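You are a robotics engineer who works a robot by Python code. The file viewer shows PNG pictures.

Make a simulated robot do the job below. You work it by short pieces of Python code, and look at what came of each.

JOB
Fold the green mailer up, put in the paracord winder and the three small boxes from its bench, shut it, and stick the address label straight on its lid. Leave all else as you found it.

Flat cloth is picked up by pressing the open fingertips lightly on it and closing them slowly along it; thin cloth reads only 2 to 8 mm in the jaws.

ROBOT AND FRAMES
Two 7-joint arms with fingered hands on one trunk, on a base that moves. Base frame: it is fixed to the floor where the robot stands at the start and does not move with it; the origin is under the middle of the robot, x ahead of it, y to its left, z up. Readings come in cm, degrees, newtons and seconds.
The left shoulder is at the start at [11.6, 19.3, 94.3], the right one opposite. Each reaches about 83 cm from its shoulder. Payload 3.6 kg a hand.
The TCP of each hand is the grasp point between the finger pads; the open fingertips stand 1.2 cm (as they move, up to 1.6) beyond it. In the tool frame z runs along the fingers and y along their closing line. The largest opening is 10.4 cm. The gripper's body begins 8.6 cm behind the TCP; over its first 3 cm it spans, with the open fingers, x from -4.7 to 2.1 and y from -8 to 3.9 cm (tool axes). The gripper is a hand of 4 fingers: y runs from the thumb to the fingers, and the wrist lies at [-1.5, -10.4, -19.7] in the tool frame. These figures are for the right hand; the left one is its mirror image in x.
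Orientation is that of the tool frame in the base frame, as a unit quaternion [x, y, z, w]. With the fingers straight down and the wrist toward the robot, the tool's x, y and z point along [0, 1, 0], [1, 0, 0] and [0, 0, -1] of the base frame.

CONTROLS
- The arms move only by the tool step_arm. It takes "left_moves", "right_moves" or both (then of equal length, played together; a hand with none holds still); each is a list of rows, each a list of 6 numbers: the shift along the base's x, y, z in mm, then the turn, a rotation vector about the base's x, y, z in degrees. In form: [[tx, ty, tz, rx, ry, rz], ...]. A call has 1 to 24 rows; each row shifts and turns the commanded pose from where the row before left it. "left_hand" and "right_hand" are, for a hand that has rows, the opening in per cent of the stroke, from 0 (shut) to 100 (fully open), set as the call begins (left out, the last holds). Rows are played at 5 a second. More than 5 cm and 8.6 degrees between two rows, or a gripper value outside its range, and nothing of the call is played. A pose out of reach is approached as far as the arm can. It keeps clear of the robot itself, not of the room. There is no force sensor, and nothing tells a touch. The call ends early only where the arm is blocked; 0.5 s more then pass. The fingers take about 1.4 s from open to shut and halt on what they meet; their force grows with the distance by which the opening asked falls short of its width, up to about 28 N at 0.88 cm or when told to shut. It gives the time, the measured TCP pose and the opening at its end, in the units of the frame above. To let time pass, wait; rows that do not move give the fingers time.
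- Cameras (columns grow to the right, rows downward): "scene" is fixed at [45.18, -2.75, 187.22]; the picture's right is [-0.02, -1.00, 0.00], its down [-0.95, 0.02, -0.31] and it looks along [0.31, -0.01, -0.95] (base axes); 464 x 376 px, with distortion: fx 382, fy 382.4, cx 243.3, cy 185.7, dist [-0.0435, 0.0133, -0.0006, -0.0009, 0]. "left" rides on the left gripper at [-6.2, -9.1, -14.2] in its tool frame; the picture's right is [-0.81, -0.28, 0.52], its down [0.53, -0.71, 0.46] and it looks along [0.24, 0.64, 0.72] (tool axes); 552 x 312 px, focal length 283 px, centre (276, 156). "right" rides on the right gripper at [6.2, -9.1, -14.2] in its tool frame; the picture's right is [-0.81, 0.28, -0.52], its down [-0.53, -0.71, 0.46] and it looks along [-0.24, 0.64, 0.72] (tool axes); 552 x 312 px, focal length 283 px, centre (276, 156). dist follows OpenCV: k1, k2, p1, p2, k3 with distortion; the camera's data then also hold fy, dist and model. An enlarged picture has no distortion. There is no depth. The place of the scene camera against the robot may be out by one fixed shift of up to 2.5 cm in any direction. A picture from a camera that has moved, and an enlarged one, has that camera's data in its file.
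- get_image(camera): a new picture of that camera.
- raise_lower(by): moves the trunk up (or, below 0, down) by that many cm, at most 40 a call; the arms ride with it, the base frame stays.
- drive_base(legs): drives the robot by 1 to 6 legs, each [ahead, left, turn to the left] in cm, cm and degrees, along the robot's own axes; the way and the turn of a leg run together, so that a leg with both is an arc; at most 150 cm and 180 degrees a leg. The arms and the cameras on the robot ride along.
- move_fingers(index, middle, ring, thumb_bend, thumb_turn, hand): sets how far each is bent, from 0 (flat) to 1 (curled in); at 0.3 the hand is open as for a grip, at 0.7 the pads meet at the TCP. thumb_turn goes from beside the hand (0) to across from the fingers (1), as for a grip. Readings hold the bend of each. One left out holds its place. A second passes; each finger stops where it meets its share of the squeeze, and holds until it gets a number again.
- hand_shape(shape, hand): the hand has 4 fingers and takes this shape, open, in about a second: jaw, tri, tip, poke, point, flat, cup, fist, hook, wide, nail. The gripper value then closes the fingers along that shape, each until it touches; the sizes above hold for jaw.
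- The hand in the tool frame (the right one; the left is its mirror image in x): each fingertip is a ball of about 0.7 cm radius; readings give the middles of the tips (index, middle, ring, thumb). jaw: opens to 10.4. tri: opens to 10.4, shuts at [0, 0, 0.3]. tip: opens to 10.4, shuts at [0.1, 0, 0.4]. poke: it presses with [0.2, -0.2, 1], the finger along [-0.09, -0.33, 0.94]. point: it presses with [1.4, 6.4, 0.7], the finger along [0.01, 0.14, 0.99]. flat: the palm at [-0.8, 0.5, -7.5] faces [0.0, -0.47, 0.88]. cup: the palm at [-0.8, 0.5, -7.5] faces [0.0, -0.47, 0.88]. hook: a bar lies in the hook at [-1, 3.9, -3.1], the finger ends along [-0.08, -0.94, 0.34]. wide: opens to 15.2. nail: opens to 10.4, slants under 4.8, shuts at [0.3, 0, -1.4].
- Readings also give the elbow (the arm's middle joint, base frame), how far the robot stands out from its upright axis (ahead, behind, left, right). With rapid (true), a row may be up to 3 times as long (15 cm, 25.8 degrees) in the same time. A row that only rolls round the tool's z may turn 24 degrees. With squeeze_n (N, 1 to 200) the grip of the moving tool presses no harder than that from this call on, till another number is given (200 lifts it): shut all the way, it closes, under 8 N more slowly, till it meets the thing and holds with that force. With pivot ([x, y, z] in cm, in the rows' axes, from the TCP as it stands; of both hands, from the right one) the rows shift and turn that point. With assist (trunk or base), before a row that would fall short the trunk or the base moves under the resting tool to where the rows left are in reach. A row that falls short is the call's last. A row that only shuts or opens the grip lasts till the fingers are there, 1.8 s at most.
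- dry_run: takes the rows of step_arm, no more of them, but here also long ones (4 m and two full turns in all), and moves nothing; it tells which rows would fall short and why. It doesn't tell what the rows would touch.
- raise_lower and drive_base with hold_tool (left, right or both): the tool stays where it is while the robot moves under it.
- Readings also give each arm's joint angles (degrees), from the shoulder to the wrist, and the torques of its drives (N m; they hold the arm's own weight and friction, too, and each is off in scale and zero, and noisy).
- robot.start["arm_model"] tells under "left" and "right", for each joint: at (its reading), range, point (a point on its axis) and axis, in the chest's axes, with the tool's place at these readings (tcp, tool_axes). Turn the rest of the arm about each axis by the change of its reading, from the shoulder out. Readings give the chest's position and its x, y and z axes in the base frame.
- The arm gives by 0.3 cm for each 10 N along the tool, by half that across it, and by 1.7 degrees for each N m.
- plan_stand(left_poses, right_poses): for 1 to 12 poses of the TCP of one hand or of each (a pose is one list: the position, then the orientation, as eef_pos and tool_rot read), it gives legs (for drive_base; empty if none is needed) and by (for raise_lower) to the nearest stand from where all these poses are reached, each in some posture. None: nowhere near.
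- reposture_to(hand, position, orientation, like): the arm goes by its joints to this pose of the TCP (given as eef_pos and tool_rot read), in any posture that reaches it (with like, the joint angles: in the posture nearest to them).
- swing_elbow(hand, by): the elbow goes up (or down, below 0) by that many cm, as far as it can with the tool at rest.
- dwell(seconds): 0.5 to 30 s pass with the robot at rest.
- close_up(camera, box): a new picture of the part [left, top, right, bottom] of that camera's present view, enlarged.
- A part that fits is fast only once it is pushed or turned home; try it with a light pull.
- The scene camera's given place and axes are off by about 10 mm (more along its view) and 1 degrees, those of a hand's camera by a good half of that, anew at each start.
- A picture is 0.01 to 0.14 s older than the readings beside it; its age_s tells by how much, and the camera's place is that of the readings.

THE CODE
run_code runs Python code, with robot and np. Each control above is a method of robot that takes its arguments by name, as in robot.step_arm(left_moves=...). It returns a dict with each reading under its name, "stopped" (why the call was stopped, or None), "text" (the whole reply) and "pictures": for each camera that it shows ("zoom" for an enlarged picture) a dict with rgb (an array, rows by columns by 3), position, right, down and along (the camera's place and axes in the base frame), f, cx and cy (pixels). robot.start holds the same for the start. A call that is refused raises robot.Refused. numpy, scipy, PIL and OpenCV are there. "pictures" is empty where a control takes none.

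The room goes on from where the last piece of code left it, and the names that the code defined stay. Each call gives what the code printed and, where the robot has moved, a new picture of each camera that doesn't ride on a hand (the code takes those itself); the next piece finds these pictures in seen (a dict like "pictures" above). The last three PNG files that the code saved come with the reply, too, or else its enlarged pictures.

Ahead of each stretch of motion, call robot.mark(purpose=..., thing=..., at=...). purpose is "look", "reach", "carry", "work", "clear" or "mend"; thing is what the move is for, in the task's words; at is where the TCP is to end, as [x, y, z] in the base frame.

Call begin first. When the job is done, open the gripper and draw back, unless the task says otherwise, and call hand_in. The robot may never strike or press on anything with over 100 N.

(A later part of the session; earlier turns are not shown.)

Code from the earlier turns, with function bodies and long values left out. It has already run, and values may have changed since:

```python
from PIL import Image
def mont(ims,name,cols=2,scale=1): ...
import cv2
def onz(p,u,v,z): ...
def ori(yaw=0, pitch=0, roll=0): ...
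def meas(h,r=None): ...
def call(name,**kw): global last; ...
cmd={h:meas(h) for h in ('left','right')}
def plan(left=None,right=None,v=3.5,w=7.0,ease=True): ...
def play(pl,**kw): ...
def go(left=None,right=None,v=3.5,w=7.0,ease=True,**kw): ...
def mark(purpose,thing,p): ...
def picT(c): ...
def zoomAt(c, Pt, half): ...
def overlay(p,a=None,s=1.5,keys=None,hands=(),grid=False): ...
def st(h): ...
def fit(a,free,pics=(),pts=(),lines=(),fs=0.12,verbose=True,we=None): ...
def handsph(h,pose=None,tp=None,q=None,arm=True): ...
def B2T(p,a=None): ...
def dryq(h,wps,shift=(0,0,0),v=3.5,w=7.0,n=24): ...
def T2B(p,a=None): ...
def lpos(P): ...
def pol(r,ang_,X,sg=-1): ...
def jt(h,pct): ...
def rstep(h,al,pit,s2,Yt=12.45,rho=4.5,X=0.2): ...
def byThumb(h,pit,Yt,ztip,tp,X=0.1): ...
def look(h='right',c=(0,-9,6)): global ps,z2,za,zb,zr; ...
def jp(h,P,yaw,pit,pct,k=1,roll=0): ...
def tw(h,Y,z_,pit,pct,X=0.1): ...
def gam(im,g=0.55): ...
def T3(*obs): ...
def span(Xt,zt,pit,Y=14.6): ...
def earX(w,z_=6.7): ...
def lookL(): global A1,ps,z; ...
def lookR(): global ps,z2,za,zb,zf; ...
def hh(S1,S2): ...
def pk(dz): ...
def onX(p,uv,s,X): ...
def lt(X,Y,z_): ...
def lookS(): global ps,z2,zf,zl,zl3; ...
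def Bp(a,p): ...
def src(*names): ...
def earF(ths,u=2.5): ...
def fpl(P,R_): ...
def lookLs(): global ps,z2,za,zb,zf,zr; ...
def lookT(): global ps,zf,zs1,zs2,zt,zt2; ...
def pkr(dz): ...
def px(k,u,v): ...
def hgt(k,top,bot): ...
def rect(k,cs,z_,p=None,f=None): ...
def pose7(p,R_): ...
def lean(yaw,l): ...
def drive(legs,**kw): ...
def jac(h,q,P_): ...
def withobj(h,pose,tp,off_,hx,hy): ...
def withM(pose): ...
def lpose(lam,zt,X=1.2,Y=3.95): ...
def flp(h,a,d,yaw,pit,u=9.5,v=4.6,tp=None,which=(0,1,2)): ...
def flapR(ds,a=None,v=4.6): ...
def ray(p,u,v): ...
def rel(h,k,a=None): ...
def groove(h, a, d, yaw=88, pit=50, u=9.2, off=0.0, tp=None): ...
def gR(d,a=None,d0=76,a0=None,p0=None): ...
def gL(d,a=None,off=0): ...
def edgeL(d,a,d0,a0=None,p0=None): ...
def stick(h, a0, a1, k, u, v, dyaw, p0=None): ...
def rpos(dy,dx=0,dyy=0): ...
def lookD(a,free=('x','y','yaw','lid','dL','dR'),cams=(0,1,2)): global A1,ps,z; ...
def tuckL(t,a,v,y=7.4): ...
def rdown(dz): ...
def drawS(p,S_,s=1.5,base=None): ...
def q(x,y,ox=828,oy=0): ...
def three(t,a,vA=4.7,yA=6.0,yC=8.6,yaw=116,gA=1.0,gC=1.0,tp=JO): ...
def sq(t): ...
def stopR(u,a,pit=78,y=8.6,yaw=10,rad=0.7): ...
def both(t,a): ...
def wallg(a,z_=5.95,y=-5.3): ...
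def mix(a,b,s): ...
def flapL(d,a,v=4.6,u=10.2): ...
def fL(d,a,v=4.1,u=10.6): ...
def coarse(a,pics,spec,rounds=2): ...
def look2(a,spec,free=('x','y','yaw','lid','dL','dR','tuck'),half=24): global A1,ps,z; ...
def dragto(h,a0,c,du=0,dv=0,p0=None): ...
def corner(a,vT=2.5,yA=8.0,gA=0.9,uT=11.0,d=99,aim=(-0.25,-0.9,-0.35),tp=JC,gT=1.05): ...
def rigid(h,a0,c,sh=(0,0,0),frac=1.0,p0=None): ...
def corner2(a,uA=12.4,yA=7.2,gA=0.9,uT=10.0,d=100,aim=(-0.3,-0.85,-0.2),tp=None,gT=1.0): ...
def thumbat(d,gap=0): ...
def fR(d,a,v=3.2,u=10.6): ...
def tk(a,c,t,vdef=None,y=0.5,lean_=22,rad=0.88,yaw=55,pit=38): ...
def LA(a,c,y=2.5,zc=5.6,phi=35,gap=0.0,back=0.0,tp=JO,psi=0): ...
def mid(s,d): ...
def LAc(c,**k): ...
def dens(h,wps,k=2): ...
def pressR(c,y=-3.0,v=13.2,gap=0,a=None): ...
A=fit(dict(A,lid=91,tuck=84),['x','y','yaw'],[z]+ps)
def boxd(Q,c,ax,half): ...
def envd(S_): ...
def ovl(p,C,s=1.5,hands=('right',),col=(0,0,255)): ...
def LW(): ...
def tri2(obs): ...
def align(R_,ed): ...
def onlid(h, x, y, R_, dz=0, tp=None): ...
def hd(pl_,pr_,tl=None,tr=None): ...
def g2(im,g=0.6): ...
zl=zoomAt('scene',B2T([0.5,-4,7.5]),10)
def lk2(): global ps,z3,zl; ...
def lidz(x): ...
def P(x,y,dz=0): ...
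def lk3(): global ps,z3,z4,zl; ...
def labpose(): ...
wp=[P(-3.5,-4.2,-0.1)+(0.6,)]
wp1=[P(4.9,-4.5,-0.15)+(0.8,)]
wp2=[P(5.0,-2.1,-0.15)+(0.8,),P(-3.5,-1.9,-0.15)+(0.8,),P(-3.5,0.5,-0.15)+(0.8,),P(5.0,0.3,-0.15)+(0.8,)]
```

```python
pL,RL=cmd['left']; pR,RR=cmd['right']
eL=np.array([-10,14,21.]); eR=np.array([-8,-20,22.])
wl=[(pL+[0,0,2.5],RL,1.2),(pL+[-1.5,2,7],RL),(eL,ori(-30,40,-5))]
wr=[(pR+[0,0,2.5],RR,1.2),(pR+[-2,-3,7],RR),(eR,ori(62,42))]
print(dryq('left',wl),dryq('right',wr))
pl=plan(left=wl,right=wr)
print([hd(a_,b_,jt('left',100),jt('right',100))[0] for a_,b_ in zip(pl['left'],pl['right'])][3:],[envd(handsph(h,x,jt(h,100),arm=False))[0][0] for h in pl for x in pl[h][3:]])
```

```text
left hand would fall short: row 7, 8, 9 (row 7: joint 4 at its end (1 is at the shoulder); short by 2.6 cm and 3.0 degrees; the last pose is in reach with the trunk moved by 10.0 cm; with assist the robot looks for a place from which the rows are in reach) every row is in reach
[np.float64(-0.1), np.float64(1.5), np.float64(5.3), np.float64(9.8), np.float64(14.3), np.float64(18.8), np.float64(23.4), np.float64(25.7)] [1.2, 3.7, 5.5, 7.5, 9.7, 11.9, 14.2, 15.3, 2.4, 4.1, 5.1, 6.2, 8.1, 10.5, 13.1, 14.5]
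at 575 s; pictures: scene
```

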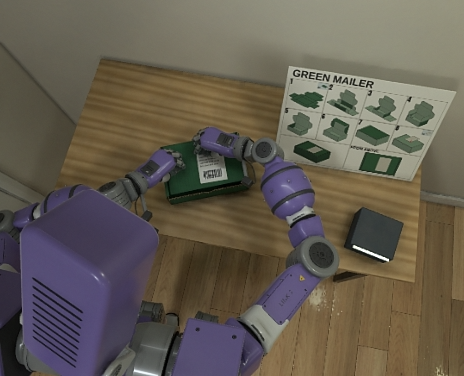

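```python
eL=np.array([-2,18,20.]); eR=np.array([-7,-21,21.])
wl=[(pL+[0,0,2.2],RL,1.2),(pL+[-0.5,3.5,5.5],RL),(eL,ori(-38,32,-8))]
wr=[(pR+[0,0,2.2],RR,1.2),(pR+[-1.5,-4,5.5],RR),(eR,ori(64,42))]
tl,tr=dryq('left',wl),dryq('right',wr); print(tl,tr)
pl=plan(left=wl,right=wr,v=3.0)
print([hd(a_,b_,jt('left',100),jt('right',100))[0] for a_,b_ in zip(pl['left'],pl['right'])][4:],[envd(handsph(h,x,jt(h,100),arm=False))[0][0] for h in pl for x in pl[h][4:]])
if tl.startswith('every') and tr.startswith('every'):
    mark('clear','mailer',eR)
    r=play({h:x[:4] for h,x in pl.items()})
    r=play({h:x[4:] for h,x in pl.items()},left_hand=100,right_hand=100)
    ps=[picT(c) for c in ('left','right')]
    zl=zoomAt('scene',B2T([0,0,7]),16); z3=zoomAt('left',B2T([0,0,6]),16); z4=zoomAt('right',B2T([0,0,6]),16)
    mont([gam(overlay(zl,None,1.5)),g2(overlay(z3,None,1.5)),g2(overlay(z4,None,1.5))],'a.png')
```

```text
every row is in reach every row is in reach
[np.float64(3.5), np.float64(7.5), np.float64(11.7), np.float64(15.9), np.float64(20.2), np.float64(24.5), np.float64(28.9), np.float64(31.0)] [2.8, 4.8, 6.8, 8.9, 10.9, 13.0, 14.9, 15.7, 2.6, 3.5, 4.5, 5.9, 7.8, 9.9, 12.3, 13.6]
left t 577.3 at [-0.43  3.88 11.6 ] err [ 0.14  0.23 -0.08] rot err [-0.2  0.  -0.1] w 0.01 q [71.9, 45.6, -59.3, 127.0, 17.9, -55.6, 52.8]
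right t 577.3 at [ 4.52 -5.22 13.1 ] err [0.22 0.09 0.11] rot err [-0. -0.  0.] w 0.01 q [91.3, 43.3, -67.9, 81.1, 133.3, -48.8, -66.9]
left t 579.5 at [-2.03 18.11 19.77] err [-0.03  0.11 -0.23] rot err [-0.   0.3  0. ] w 9.78 q [72.9, 80.4, -51.0, 131.3, 46.4, -25.9, 41.8]
right t 579.5 at [ -6.65 -20.75  21.08] err [0.35 0.25 0.08] rot err [ 0.   0.3 -0.2] w 9.69 q [45.0, 86.6, -26.9, 114.5, 165.1, -36.9, -88.9]
at 584 s; pictures: scene, a.png
```

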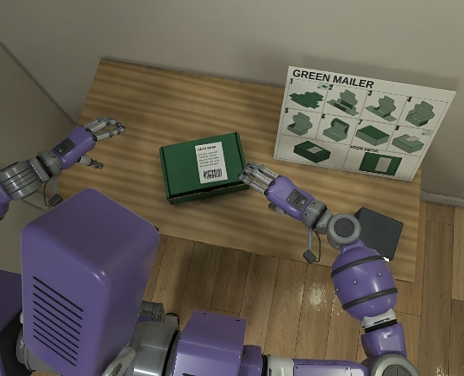

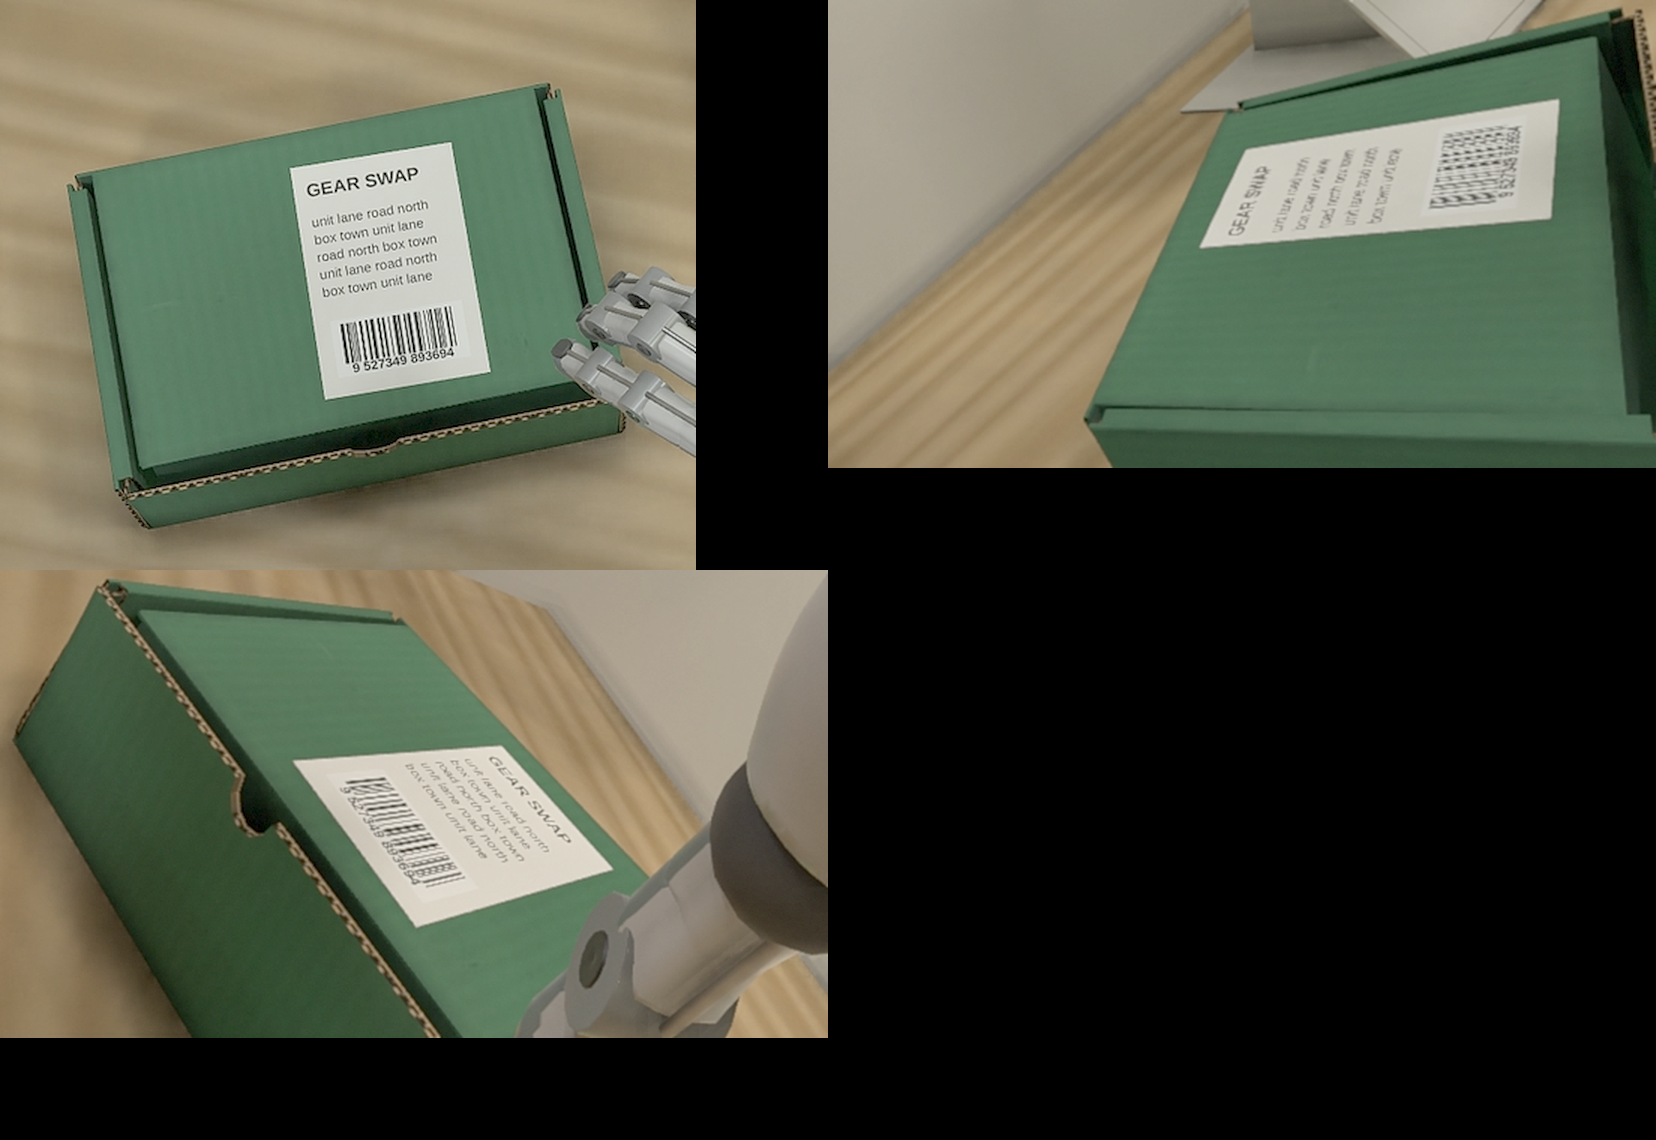

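```python
Lc=np.array([T2B(onz(zl,*q(*uv,0,0),zz)) for uv,zz in (((290,168),7.35),((451,142),7.35),((490,372),7.15),((325,399),7.15))])
Bc=np.array([T2B(onz(zl,*q(*uv,0,0),zz)) for uv,zz in (((78,176),7.35),((548,84),7.35),((140,468),7.1),((565,384),7.1))])
an=lambda a,b: np.degrees(np.arctan2(-(a-b)[0],(a-b)[1]))
print(Lc.round(2),'label edges',an(Lc[0],Lc[1]),an(Lc[3],Lc[2]),'lid edges',an(Bc[0],Bc[1]),an(Bc[2],Bc[3]))
z4a=z4
r=call('dwell',seconds=4)
z4=zoomAt('right',B2T([0,0,6]),16)
print('change',np.abs(cv2.GaussianBlur(z4['rgb'],(5,5),0).astype(int)-cv2.GaussianBlur(z4a['rgb'],(5,5),0)).max(2).__gt__(25).sum())
s0=robot.start['pictures']['scene']['rgb']; s1=picT('scene')['rgb']
up=lambda im: np.array(Image.fromarray(im).resize((812,658),Image.LANCZOS))
mont([up(s0),up(s1),g2(overlay(z4a,None,1.47)),g2(overlay(z4,None,1.47))],'a.png')
```

```text
[[ 6.18  1.59  7.35]
 [ 5.9  -6.02  7.35]
 [-5.58 -5.59  7.15]
 [-5.28  1.99  7.15]] label edges -2.0971949107247023 -2.267159711316505 lid edges 0.036778969454901785 -0.3143696568882982
change 2400
at 591 s; pictures: scene, a.png
```

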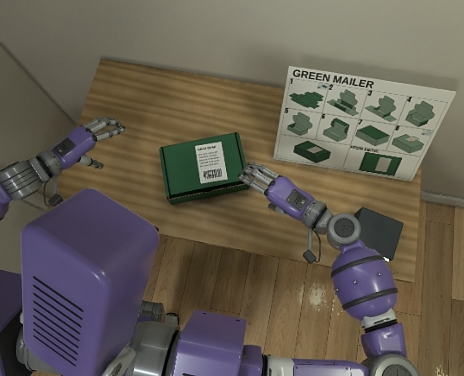

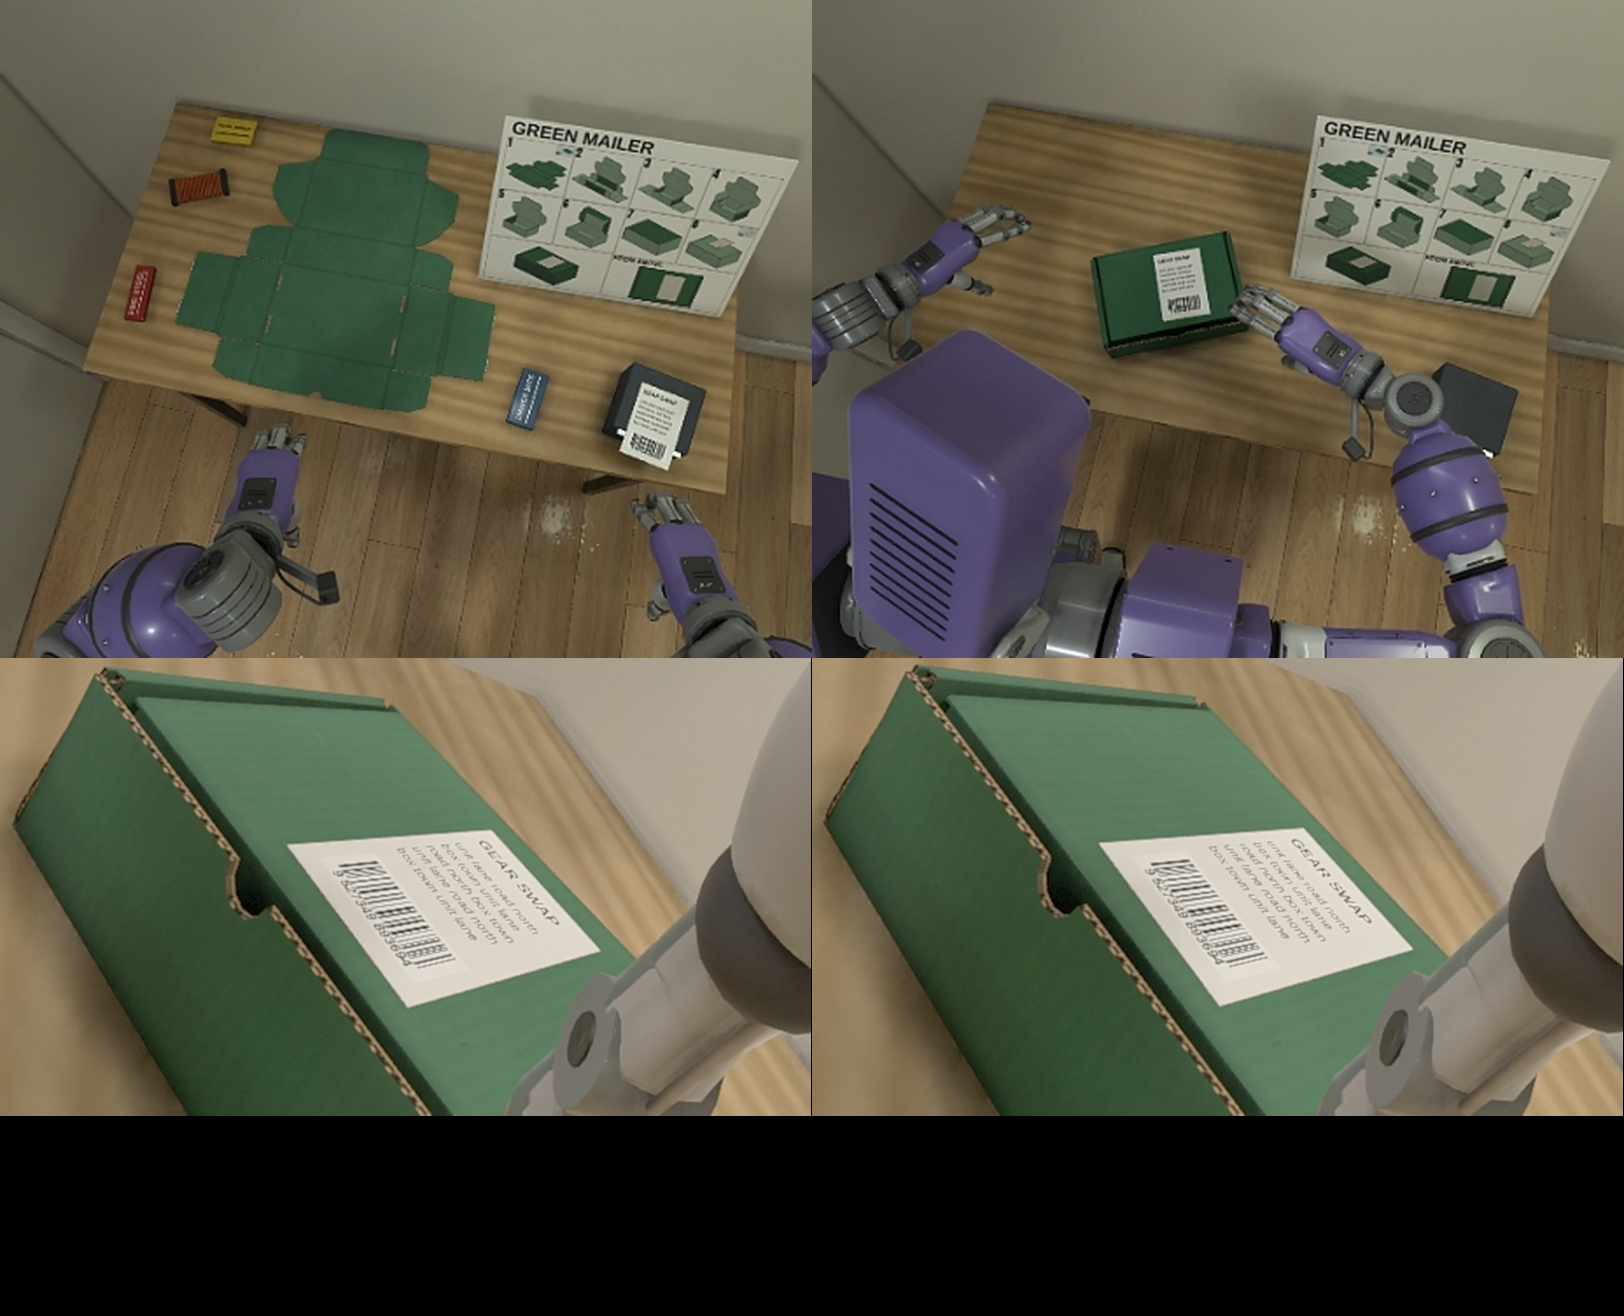

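Request:
hand_in()

```text
Handed in.
```

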